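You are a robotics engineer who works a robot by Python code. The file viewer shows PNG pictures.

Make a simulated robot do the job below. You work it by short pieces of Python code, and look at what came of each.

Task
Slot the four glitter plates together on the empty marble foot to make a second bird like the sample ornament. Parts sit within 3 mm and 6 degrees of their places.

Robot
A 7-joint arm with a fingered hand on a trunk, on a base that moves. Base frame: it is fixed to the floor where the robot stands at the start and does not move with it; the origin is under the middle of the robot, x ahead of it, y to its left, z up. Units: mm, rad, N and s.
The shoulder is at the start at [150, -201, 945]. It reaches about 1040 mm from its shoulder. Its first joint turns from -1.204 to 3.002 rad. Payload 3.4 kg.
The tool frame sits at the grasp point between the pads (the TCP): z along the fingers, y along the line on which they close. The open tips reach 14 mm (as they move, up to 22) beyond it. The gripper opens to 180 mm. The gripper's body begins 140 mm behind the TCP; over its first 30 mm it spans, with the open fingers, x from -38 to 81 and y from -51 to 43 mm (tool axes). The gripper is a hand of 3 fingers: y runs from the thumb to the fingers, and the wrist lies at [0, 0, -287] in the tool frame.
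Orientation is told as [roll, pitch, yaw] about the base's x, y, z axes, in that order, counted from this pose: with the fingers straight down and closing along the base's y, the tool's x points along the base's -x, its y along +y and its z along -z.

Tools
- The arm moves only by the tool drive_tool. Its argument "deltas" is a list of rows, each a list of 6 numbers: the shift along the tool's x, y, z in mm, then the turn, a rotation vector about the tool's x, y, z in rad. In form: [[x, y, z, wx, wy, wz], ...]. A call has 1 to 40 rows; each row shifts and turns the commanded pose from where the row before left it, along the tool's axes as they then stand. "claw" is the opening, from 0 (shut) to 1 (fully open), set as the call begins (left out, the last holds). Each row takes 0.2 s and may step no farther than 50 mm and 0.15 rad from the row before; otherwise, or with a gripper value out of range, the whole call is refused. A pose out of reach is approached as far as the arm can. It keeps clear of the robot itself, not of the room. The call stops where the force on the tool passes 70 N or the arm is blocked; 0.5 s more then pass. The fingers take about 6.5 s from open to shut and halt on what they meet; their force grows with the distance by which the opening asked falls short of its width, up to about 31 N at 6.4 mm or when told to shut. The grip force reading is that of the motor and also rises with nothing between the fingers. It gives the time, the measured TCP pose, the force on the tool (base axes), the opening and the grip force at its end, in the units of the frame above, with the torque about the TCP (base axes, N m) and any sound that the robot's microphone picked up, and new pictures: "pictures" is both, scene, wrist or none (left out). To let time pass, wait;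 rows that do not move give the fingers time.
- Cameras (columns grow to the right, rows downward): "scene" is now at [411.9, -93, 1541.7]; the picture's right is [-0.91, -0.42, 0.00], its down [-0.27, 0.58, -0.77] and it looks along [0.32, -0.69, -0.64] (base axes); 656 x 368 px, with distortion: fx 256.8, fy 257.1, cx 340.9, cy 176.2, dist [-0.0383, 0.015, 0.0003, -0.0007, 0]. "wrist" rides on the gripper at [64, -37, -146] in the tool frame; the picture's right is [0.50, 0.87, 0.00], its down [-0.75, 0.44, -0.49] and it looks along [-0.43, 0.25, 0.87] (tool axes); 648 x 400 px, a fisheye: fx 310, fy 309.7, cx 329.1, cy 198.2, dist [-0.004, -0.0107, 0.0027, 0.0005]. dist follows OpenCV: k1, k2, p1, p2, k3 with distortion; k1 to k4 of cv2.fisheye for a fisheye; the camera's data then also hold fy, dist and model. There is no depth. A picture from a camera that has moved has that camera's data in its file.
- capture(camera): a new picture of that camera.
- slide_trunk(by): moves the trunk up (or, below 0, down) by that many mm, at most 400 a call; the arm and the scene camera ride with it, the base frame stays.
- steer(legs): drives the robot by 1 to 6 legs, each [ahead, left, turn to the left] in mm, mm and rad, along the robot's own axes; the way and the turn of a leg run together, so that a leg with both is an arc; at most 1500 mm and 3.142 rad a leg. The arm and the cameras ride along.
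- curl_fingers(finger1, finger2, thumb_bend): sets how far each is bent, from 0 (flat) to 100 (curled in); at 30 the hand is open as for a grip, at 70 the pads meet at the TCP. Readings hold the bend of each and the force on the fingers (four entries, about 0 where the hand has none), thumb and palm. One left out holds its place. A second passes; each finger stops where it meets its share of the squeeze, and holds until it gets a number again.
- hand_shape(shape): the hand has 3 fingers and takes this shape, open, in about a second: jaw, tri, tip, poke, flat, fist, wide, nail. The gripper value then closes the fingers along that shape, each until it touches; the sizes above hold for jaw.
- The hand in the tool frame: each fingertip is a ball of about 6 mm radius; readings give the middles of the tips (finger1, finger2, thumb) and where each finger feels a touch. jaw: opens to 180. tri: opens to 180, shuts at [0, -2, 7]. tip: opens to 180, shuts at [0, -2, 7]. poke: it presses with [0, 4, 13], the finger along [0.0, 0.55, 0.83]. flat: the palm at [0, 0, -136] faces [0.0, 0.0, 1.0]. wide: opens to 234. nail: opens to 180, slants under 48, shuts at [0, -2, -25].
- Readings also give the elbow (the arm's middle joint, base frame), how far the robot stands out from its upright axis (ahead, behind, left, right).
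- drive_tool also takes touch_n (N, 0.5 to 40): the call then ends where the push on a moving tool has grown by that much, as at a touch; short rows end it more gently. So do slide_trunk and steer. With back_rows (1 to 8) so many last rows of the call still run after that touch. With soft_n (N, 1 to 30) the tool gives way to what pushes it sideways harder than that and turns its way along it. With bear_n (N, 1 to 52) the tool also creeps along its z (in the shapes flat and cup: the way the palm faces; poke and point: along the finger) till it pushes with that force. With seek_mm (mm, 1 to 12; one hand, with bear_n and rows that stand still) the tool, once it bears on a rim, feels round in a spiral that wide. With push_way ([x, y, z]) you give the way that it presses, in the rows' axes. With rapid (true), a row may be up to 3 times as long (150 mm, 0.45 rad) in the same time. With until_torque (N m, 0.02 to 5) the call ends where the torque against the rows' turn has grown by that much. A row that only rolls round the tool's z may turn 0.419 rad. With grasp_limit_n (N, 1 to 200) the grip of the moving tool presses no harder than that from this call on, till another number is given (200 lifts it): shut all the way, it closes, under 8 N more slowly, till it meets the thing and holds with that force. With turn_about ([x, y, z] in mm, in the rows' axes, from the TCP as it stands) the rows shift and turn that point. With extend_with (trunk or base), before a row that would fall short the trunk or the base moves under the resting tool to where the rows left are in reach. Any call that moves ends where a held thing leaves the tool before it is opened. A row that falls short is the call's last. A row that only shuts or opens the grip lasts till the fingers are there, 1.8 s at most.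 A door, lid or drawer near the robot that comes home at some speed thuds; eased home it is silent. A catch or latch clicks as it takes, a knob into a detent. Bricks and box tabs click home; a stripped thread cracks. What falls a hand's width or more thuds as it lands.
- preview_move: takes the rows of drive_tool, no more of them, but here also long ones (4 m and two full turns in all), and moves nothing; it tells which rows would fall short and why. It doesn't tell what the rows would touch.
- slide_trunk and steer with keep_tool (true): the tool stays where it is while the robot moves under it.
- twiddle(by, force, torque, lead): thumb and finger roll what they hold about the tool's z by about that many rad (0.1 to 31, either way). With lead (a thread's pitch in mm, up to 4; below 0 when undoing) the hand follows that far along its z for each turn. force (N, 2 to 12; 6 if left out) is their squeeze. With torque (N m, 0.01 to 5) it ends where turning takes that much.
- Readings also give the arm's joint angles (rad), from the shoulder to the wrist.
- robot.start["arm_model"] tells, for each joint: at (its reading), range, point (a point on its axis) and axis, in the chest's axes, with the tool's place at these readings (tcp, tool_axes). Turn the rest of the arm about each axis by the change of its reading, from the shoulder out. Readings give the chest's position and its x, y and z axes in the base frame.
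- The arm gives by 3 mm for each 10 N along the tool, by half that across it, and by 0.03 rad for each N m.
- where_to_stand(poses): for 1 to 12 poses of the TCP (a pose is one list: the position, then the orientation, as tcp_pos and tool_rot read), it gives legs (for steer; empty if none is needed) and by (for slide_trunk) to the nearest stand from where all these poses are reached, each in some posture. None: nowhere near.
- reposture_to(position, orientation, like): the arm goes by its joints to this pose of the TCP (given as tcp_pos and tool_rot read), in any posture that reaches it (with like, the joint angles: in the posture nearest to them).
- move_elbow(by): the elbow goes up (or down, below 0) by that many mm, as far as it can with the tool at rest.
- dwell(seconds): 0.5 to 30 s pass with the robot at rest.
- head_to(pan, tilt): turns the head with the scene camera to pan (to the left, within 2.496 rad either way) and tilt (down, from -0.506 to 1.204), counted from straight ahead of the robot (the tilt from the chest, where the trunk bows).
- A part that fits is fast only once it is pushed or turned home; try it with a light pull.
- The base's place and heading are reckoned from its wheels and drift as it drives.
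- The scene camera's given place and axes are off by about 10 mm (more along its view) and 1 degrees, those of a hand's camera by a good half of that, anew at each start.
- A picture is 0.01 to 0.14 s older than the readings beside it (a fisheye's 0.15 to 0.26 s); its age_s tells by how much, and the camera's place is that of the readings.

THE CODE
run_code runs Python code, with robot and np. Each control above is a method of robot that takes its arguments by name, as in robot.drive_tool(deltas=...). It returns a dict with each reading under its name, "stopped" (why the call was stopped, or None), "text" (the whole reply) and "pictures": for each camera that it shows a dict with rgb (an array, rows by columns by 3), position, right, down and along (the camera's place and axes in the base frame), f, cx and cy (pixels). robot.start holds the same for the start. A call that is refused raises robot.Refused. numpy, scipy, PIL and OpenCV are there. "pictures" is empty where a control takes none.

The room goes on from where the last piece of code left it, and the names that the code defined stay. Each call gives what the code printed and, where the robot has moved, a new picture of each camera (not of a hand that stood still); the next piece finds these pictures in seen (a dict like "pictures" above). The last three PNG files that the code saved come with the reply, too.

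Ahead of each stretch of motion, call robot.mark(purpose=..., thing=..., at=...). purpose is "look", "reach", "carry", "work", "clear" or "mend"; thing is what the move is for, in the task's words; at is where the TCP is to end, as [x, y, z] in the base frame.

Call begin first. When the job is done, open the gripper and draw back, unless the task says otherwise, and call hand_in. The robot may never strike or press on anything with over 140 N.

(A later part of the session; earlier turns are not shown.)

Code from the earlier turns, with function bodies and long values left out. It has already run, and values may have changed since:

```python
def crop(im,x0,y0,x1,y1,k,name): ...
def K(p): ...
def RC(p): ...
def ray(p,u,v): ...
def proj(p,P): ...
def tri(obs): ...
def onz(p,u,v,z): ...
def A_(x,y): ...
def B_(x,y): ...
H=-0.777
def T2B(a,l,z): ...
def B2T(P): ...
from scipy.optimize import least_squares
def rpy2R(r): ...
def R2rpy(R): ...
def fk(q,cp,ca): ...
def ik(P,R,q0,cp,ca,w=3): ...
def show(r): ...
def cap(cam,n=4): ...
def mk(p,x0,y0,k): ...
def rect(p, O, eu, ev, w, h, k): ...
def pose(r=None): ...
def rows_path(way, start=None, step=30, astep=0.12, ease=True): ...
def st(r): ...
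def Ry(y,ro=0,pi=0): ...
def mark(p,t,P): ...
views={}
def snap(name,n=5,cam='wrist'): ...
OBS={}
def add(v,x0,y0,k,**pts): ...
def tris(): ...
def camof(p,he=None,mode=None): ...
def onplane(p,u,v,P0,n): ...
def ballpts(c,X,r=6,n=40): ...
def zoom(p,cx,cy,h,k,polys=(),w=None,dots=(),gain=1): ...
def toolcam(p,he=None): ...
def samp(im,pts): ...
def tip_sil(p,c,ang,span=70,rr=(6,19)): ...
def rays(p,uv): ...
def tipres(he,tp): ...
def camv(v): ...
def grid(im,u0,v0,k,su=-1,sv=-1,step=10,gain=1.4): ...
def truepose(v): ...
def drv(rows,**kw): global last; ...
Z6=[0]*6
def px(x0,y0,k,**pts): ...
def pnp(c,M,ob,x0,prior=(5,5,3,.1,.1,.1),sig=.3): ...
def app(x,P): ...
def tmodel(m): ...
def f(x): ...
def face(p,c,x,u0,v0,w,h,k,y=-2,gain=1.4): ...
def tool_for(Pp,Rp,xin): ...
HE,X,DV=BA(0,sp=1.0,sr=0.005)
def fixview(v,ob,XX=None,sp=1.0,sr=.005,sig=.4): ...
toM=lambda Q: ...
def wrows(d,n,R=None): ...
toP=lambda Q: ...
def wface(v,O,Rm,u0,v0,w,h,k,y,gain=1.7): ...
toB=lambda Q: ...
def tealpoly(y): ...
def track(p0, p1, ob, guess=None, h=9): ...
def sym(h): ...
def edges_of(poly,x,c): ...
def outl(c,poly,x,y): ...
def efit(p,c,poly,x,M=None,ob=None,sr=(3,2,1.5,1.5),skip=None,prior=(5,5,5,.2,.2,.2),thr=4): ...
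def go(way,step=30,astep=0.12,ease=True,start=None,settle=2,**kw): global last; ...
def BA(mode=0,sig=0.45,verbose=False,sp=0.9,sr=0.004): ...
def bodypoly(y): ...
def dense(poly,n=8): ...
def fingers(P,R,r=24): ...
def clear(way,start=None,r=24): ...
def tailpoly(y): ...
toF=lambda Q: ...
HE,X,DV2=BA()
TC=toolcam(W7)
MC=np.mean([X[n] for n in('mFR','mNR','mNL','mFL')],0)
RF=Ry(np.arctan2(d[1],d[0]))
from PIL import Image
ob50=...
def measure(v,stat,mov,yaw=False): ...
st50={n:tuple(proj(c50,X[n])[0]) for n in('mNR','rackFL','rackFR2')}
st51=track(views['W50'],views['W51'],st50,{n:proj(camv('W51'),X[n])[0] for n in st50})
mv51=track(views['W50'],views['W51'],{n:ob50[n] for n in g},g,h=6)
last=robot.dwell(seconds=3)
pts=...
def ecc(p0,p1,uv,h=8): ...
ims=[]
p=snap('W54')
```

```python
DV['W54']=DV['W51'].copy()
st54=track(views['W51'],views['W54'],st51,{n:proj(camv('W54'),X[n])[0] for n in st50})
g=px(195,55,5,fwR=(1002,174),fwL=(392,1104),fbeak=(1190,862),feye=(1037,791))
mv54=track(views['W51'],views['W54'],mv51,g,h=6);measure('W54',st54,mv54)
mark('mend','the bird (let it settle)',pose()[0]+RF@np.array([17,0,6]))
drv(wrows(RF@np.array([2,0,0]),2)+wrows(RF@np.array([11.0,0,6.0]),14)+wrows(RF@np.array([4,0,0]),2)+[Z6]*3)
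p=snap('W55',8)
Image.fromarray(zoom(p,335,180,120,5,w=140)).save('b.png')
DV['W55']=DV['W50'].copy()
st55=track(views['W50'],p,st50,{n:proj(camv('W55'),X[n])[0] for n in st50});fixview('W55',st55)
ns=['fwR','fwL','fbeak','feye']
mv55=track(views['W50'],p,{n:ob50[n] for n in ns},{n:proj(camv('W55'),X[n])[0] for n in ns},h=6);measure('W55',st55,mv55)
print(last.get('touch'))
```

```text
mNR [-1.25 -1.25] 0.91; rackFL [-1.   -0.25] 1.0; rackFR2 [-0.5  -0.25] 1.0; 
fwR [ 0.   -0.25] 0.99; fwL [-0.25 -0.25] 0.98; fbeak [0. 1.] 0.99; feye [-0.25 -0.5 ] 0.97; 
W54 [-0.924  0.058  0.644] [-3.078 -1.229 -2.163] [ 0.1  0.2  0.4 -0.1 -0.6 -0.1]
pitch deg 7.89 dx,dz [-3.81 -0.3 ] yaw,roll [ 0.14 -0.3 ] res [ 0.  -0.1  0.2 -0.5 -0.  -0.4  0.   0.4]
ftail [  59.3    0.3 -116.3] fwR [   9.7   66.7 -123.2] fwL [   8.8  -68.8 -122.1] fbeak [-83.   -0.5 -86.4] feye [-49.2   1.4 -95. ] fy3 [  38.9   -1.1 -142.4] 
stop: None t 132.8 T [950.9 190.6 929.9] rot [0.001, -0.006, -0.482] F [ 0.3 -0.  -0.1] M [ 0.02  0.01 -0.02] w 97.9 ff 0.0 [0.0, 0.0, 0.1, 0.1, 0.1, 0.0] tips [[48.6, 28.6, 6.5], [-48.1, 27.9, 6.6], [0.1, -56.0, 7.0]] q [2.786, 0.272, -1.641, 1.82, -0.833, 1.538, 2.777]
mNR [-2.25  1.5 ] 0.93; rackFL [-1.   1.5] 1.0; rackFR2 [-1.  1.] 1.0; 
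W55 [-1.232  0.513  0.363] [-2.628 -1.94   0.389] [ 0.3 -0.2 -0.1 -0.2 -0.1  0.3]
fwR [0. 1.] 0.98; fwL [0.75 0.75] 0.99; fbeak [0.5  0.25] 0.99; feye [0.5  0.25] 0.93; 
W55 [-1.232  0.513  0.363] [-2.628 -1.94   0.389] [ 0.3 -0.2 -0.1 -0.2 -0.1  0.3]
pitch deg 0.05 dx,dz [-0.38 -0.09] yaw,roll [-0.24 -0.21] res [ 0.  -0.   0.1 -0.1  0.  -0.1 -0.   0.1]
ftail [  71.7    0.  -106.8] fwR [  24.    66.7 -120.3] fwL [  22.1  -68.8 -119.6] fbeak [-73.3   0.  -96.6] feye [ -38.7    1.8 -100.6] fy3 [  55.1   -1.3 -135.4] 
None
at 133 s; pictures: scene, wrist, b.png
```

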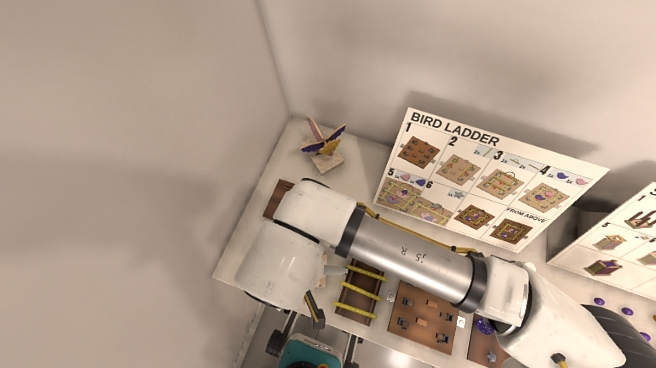

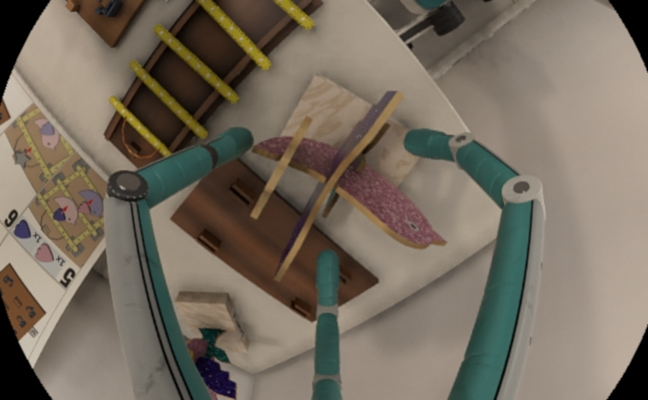

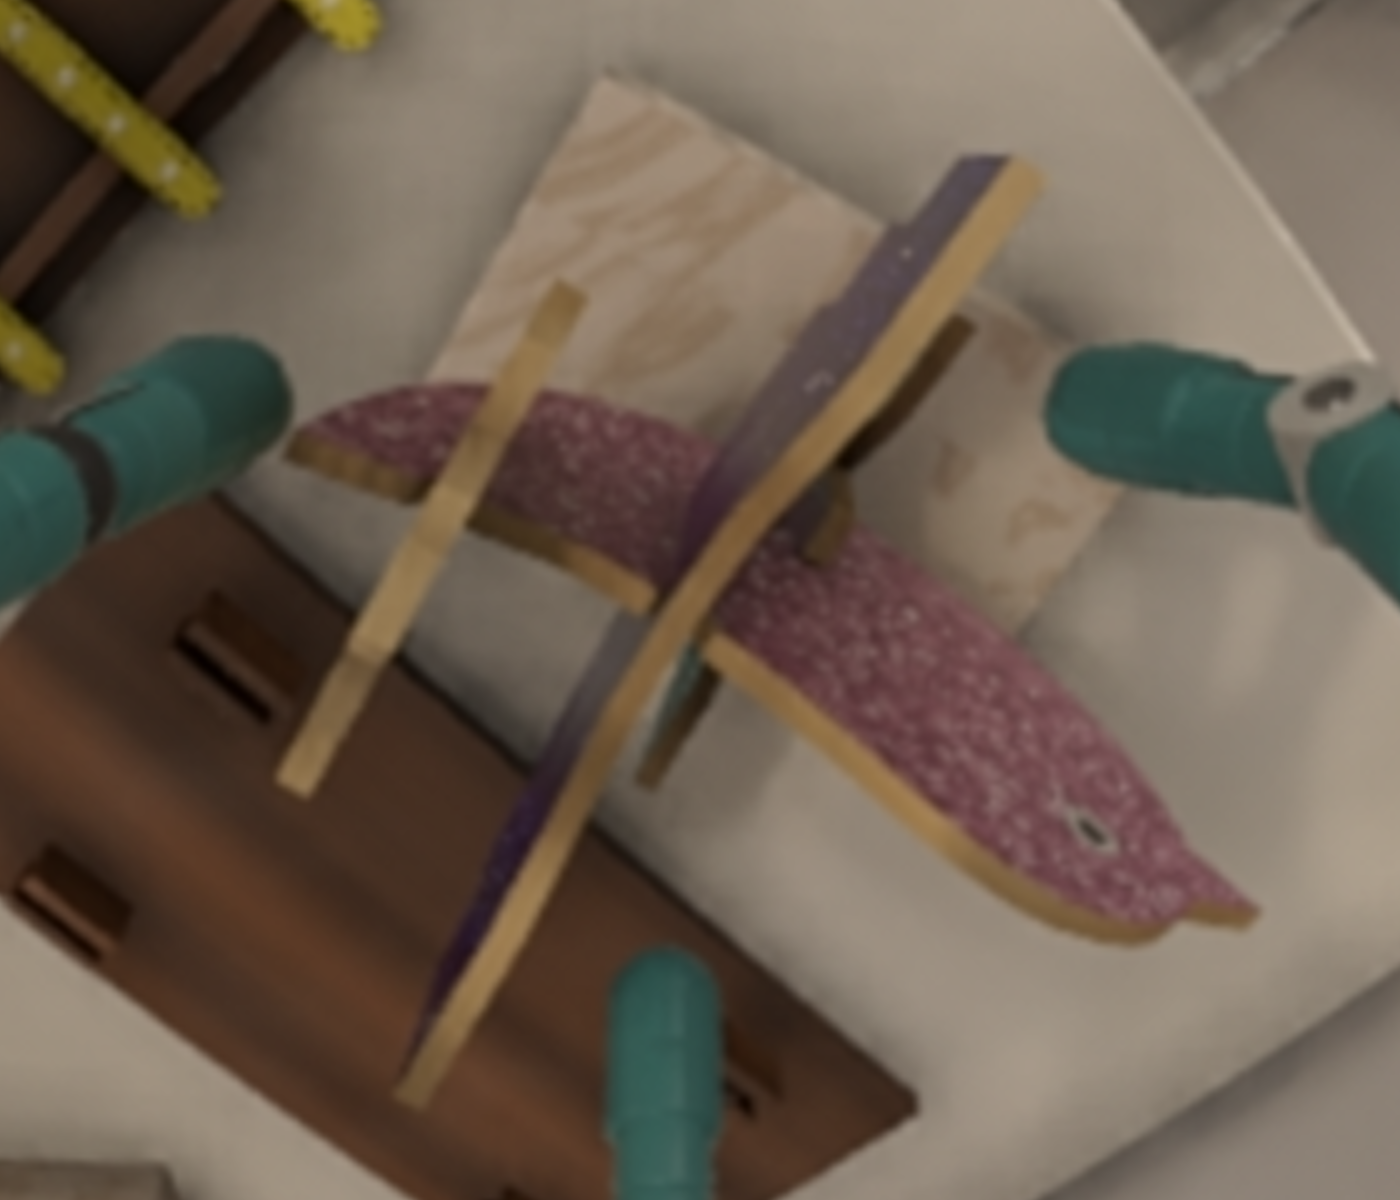

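```python
P,R=pose()
Pend=T2B(975,40,1015)
way=[(P+RF@np.array([5,0,-14]),R),(P+RF@np.array([8,0,-68]),R),(Pend,Ry(H+0.45))]
rows=rows_path(way,None,30,0.12,True)
pv=robot.preview_move(deltas=rows);print(pv['text'][:400])
mark('clear','the bird',Pend)
go(way,claw=1.0,settle=3)
print(last['text'])
```

```text
every row is in reach
fingertips at the last pose, as now bent (base frame): [[686.0, -613.0, 1008.0], [777.0, -644.0, 1008.0], [705.0, -708.0, 1008.0]]
stop: None t 135.3 T [ 975.7   38.8 1016.4] rot [0.002, 0.002, -0.322] F [-0.2 -0.6  1. ] M [ 0.02  0.01 -0.04] w 179.6 ff 0.1 [0.0, 0.0, 0.0, 0.0, 0.0, 0.1] tips [[83.9, 47.7, 6.5], [-82.9, 47.6, 6.9], [0.5, -96.8, 6.4]] q [2.805, 0.621, -1.55, 1.799, -0.82, 1.861, 2.409]
t: 135.3
tcp_pos: [722.9, -656.4, 1016.4]
tool_rot: [0.002, 0.002, -0.322]
force: [-0.6, -0.3, 1.0]
mean force: [-0.26, -0.03, 0.02]
torque: [0.02, -0.01, -0.04]
grip_width: 179.6
finger_force: 0.1
shape: jaw
bend: [30.0, 30.0, 30.0]
finger forces: [0.0, 0.0, 0.0, 0.0, 0.0, 0.1]
fingertips: [[83.9, 47.7, 6.5], [-82.9, 47.6, 6.9], [0.5, -96.8, 6.4]]
joint angles: [2.805, 0.621, -1.55, 1.799, -0.82, 1.861, 2.409]
elbow: [451.5, -850.6, 1182.9]
joints allow a turn about the tool's z of: [0.698, -5.411]
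trunk travel left (down, up): [-64.0, 479.0]
robot x, y, heading: [465.2, -297.7, -0.78]
stands out: [549.0, 282.0, 267.0, 471.0]
chest position: [555.8, -397.4, 956.4]
chest axes: [[0.6385, -0.6318, -0.4395], [0.7047, 0.7095, 0.0036], [0.3096, -0.312, 0.8982]]
head pan, tilt: [0.353, 1.199]
at 135 s; pictures: scene, wrist
```

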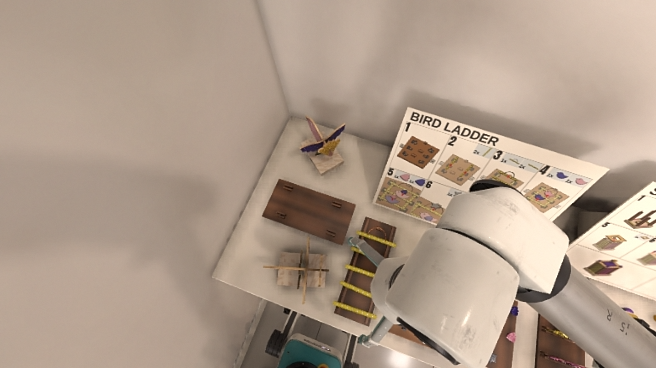

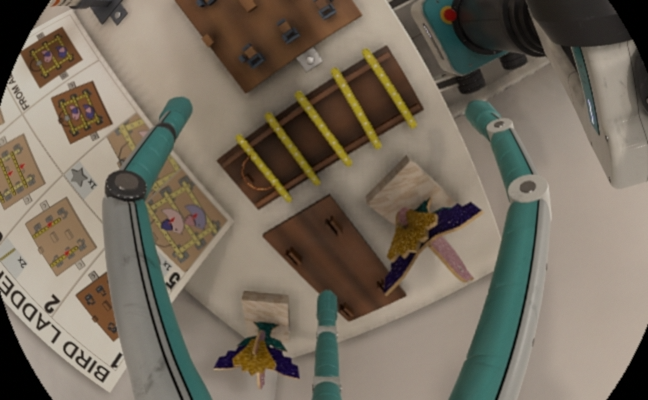

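```python
p=snap('W56',8);c=camv('W56')
a=zoom(p,425,225,75,5,dots=[proj(c,X[n])[0] for n in('fwR','fwL','fy3','fy5','ftail','mNR','mFR')],gain=1.4)
b=zoom(p,260,325,75,5,dots=[proj(c,X[n])[0] for n in('swL','sy3','sm1','sm2')],gain=1.4)
Image.fromarray(np.hstack([a,b])).save('a.png')
s=cap('scene',8);Image.fromarray(zoom(s,315,210,110,4)).save('c.png')
```

```text
at 135 s; pictures: a.png, c.png
```

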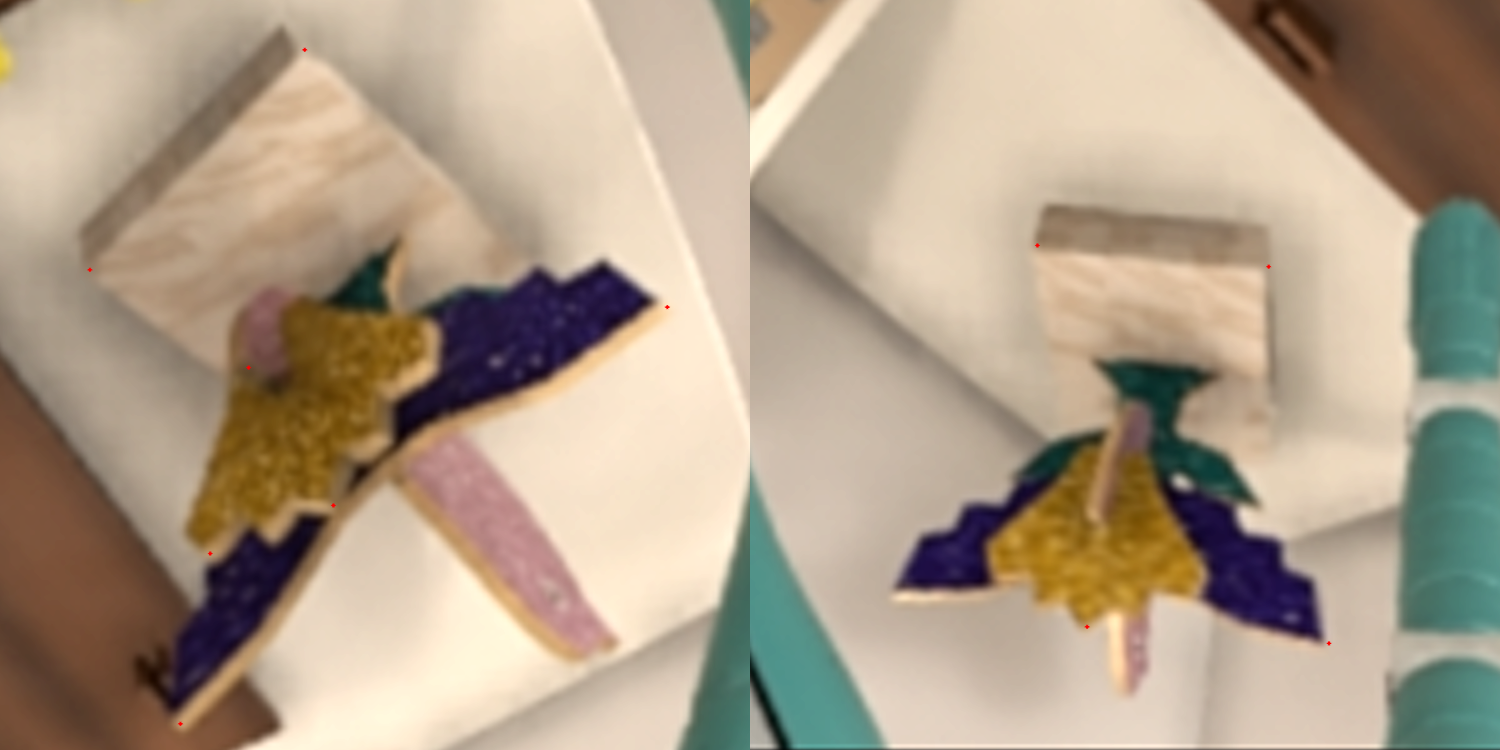

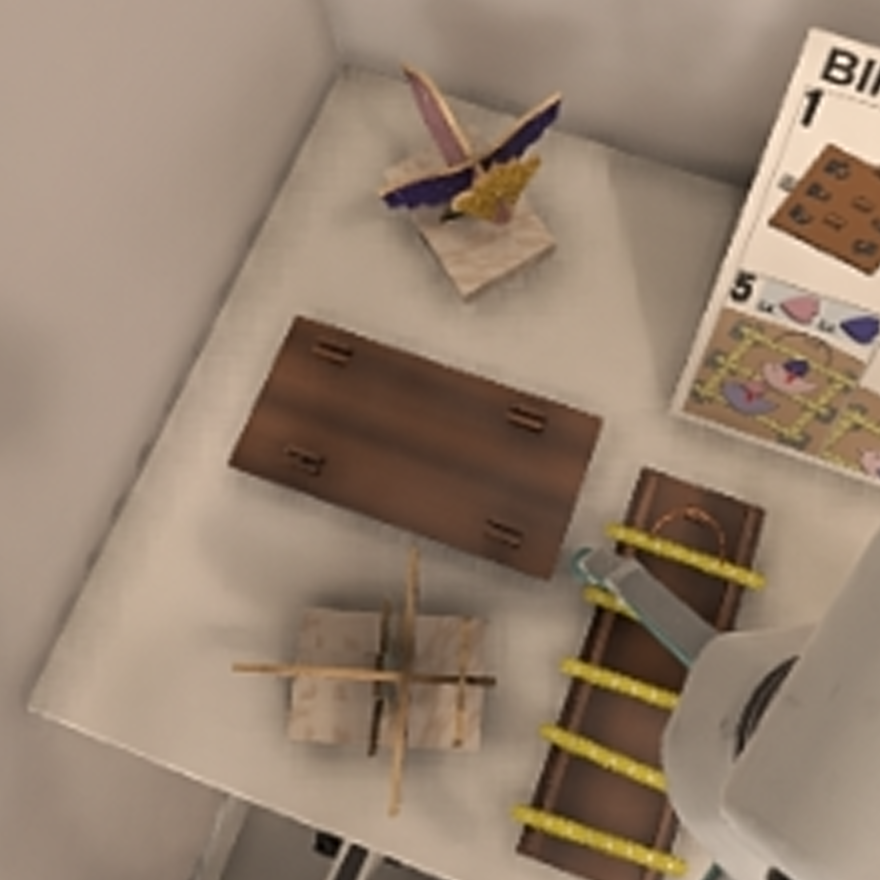

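Request:
hand_in()

```text
Handed in.
```

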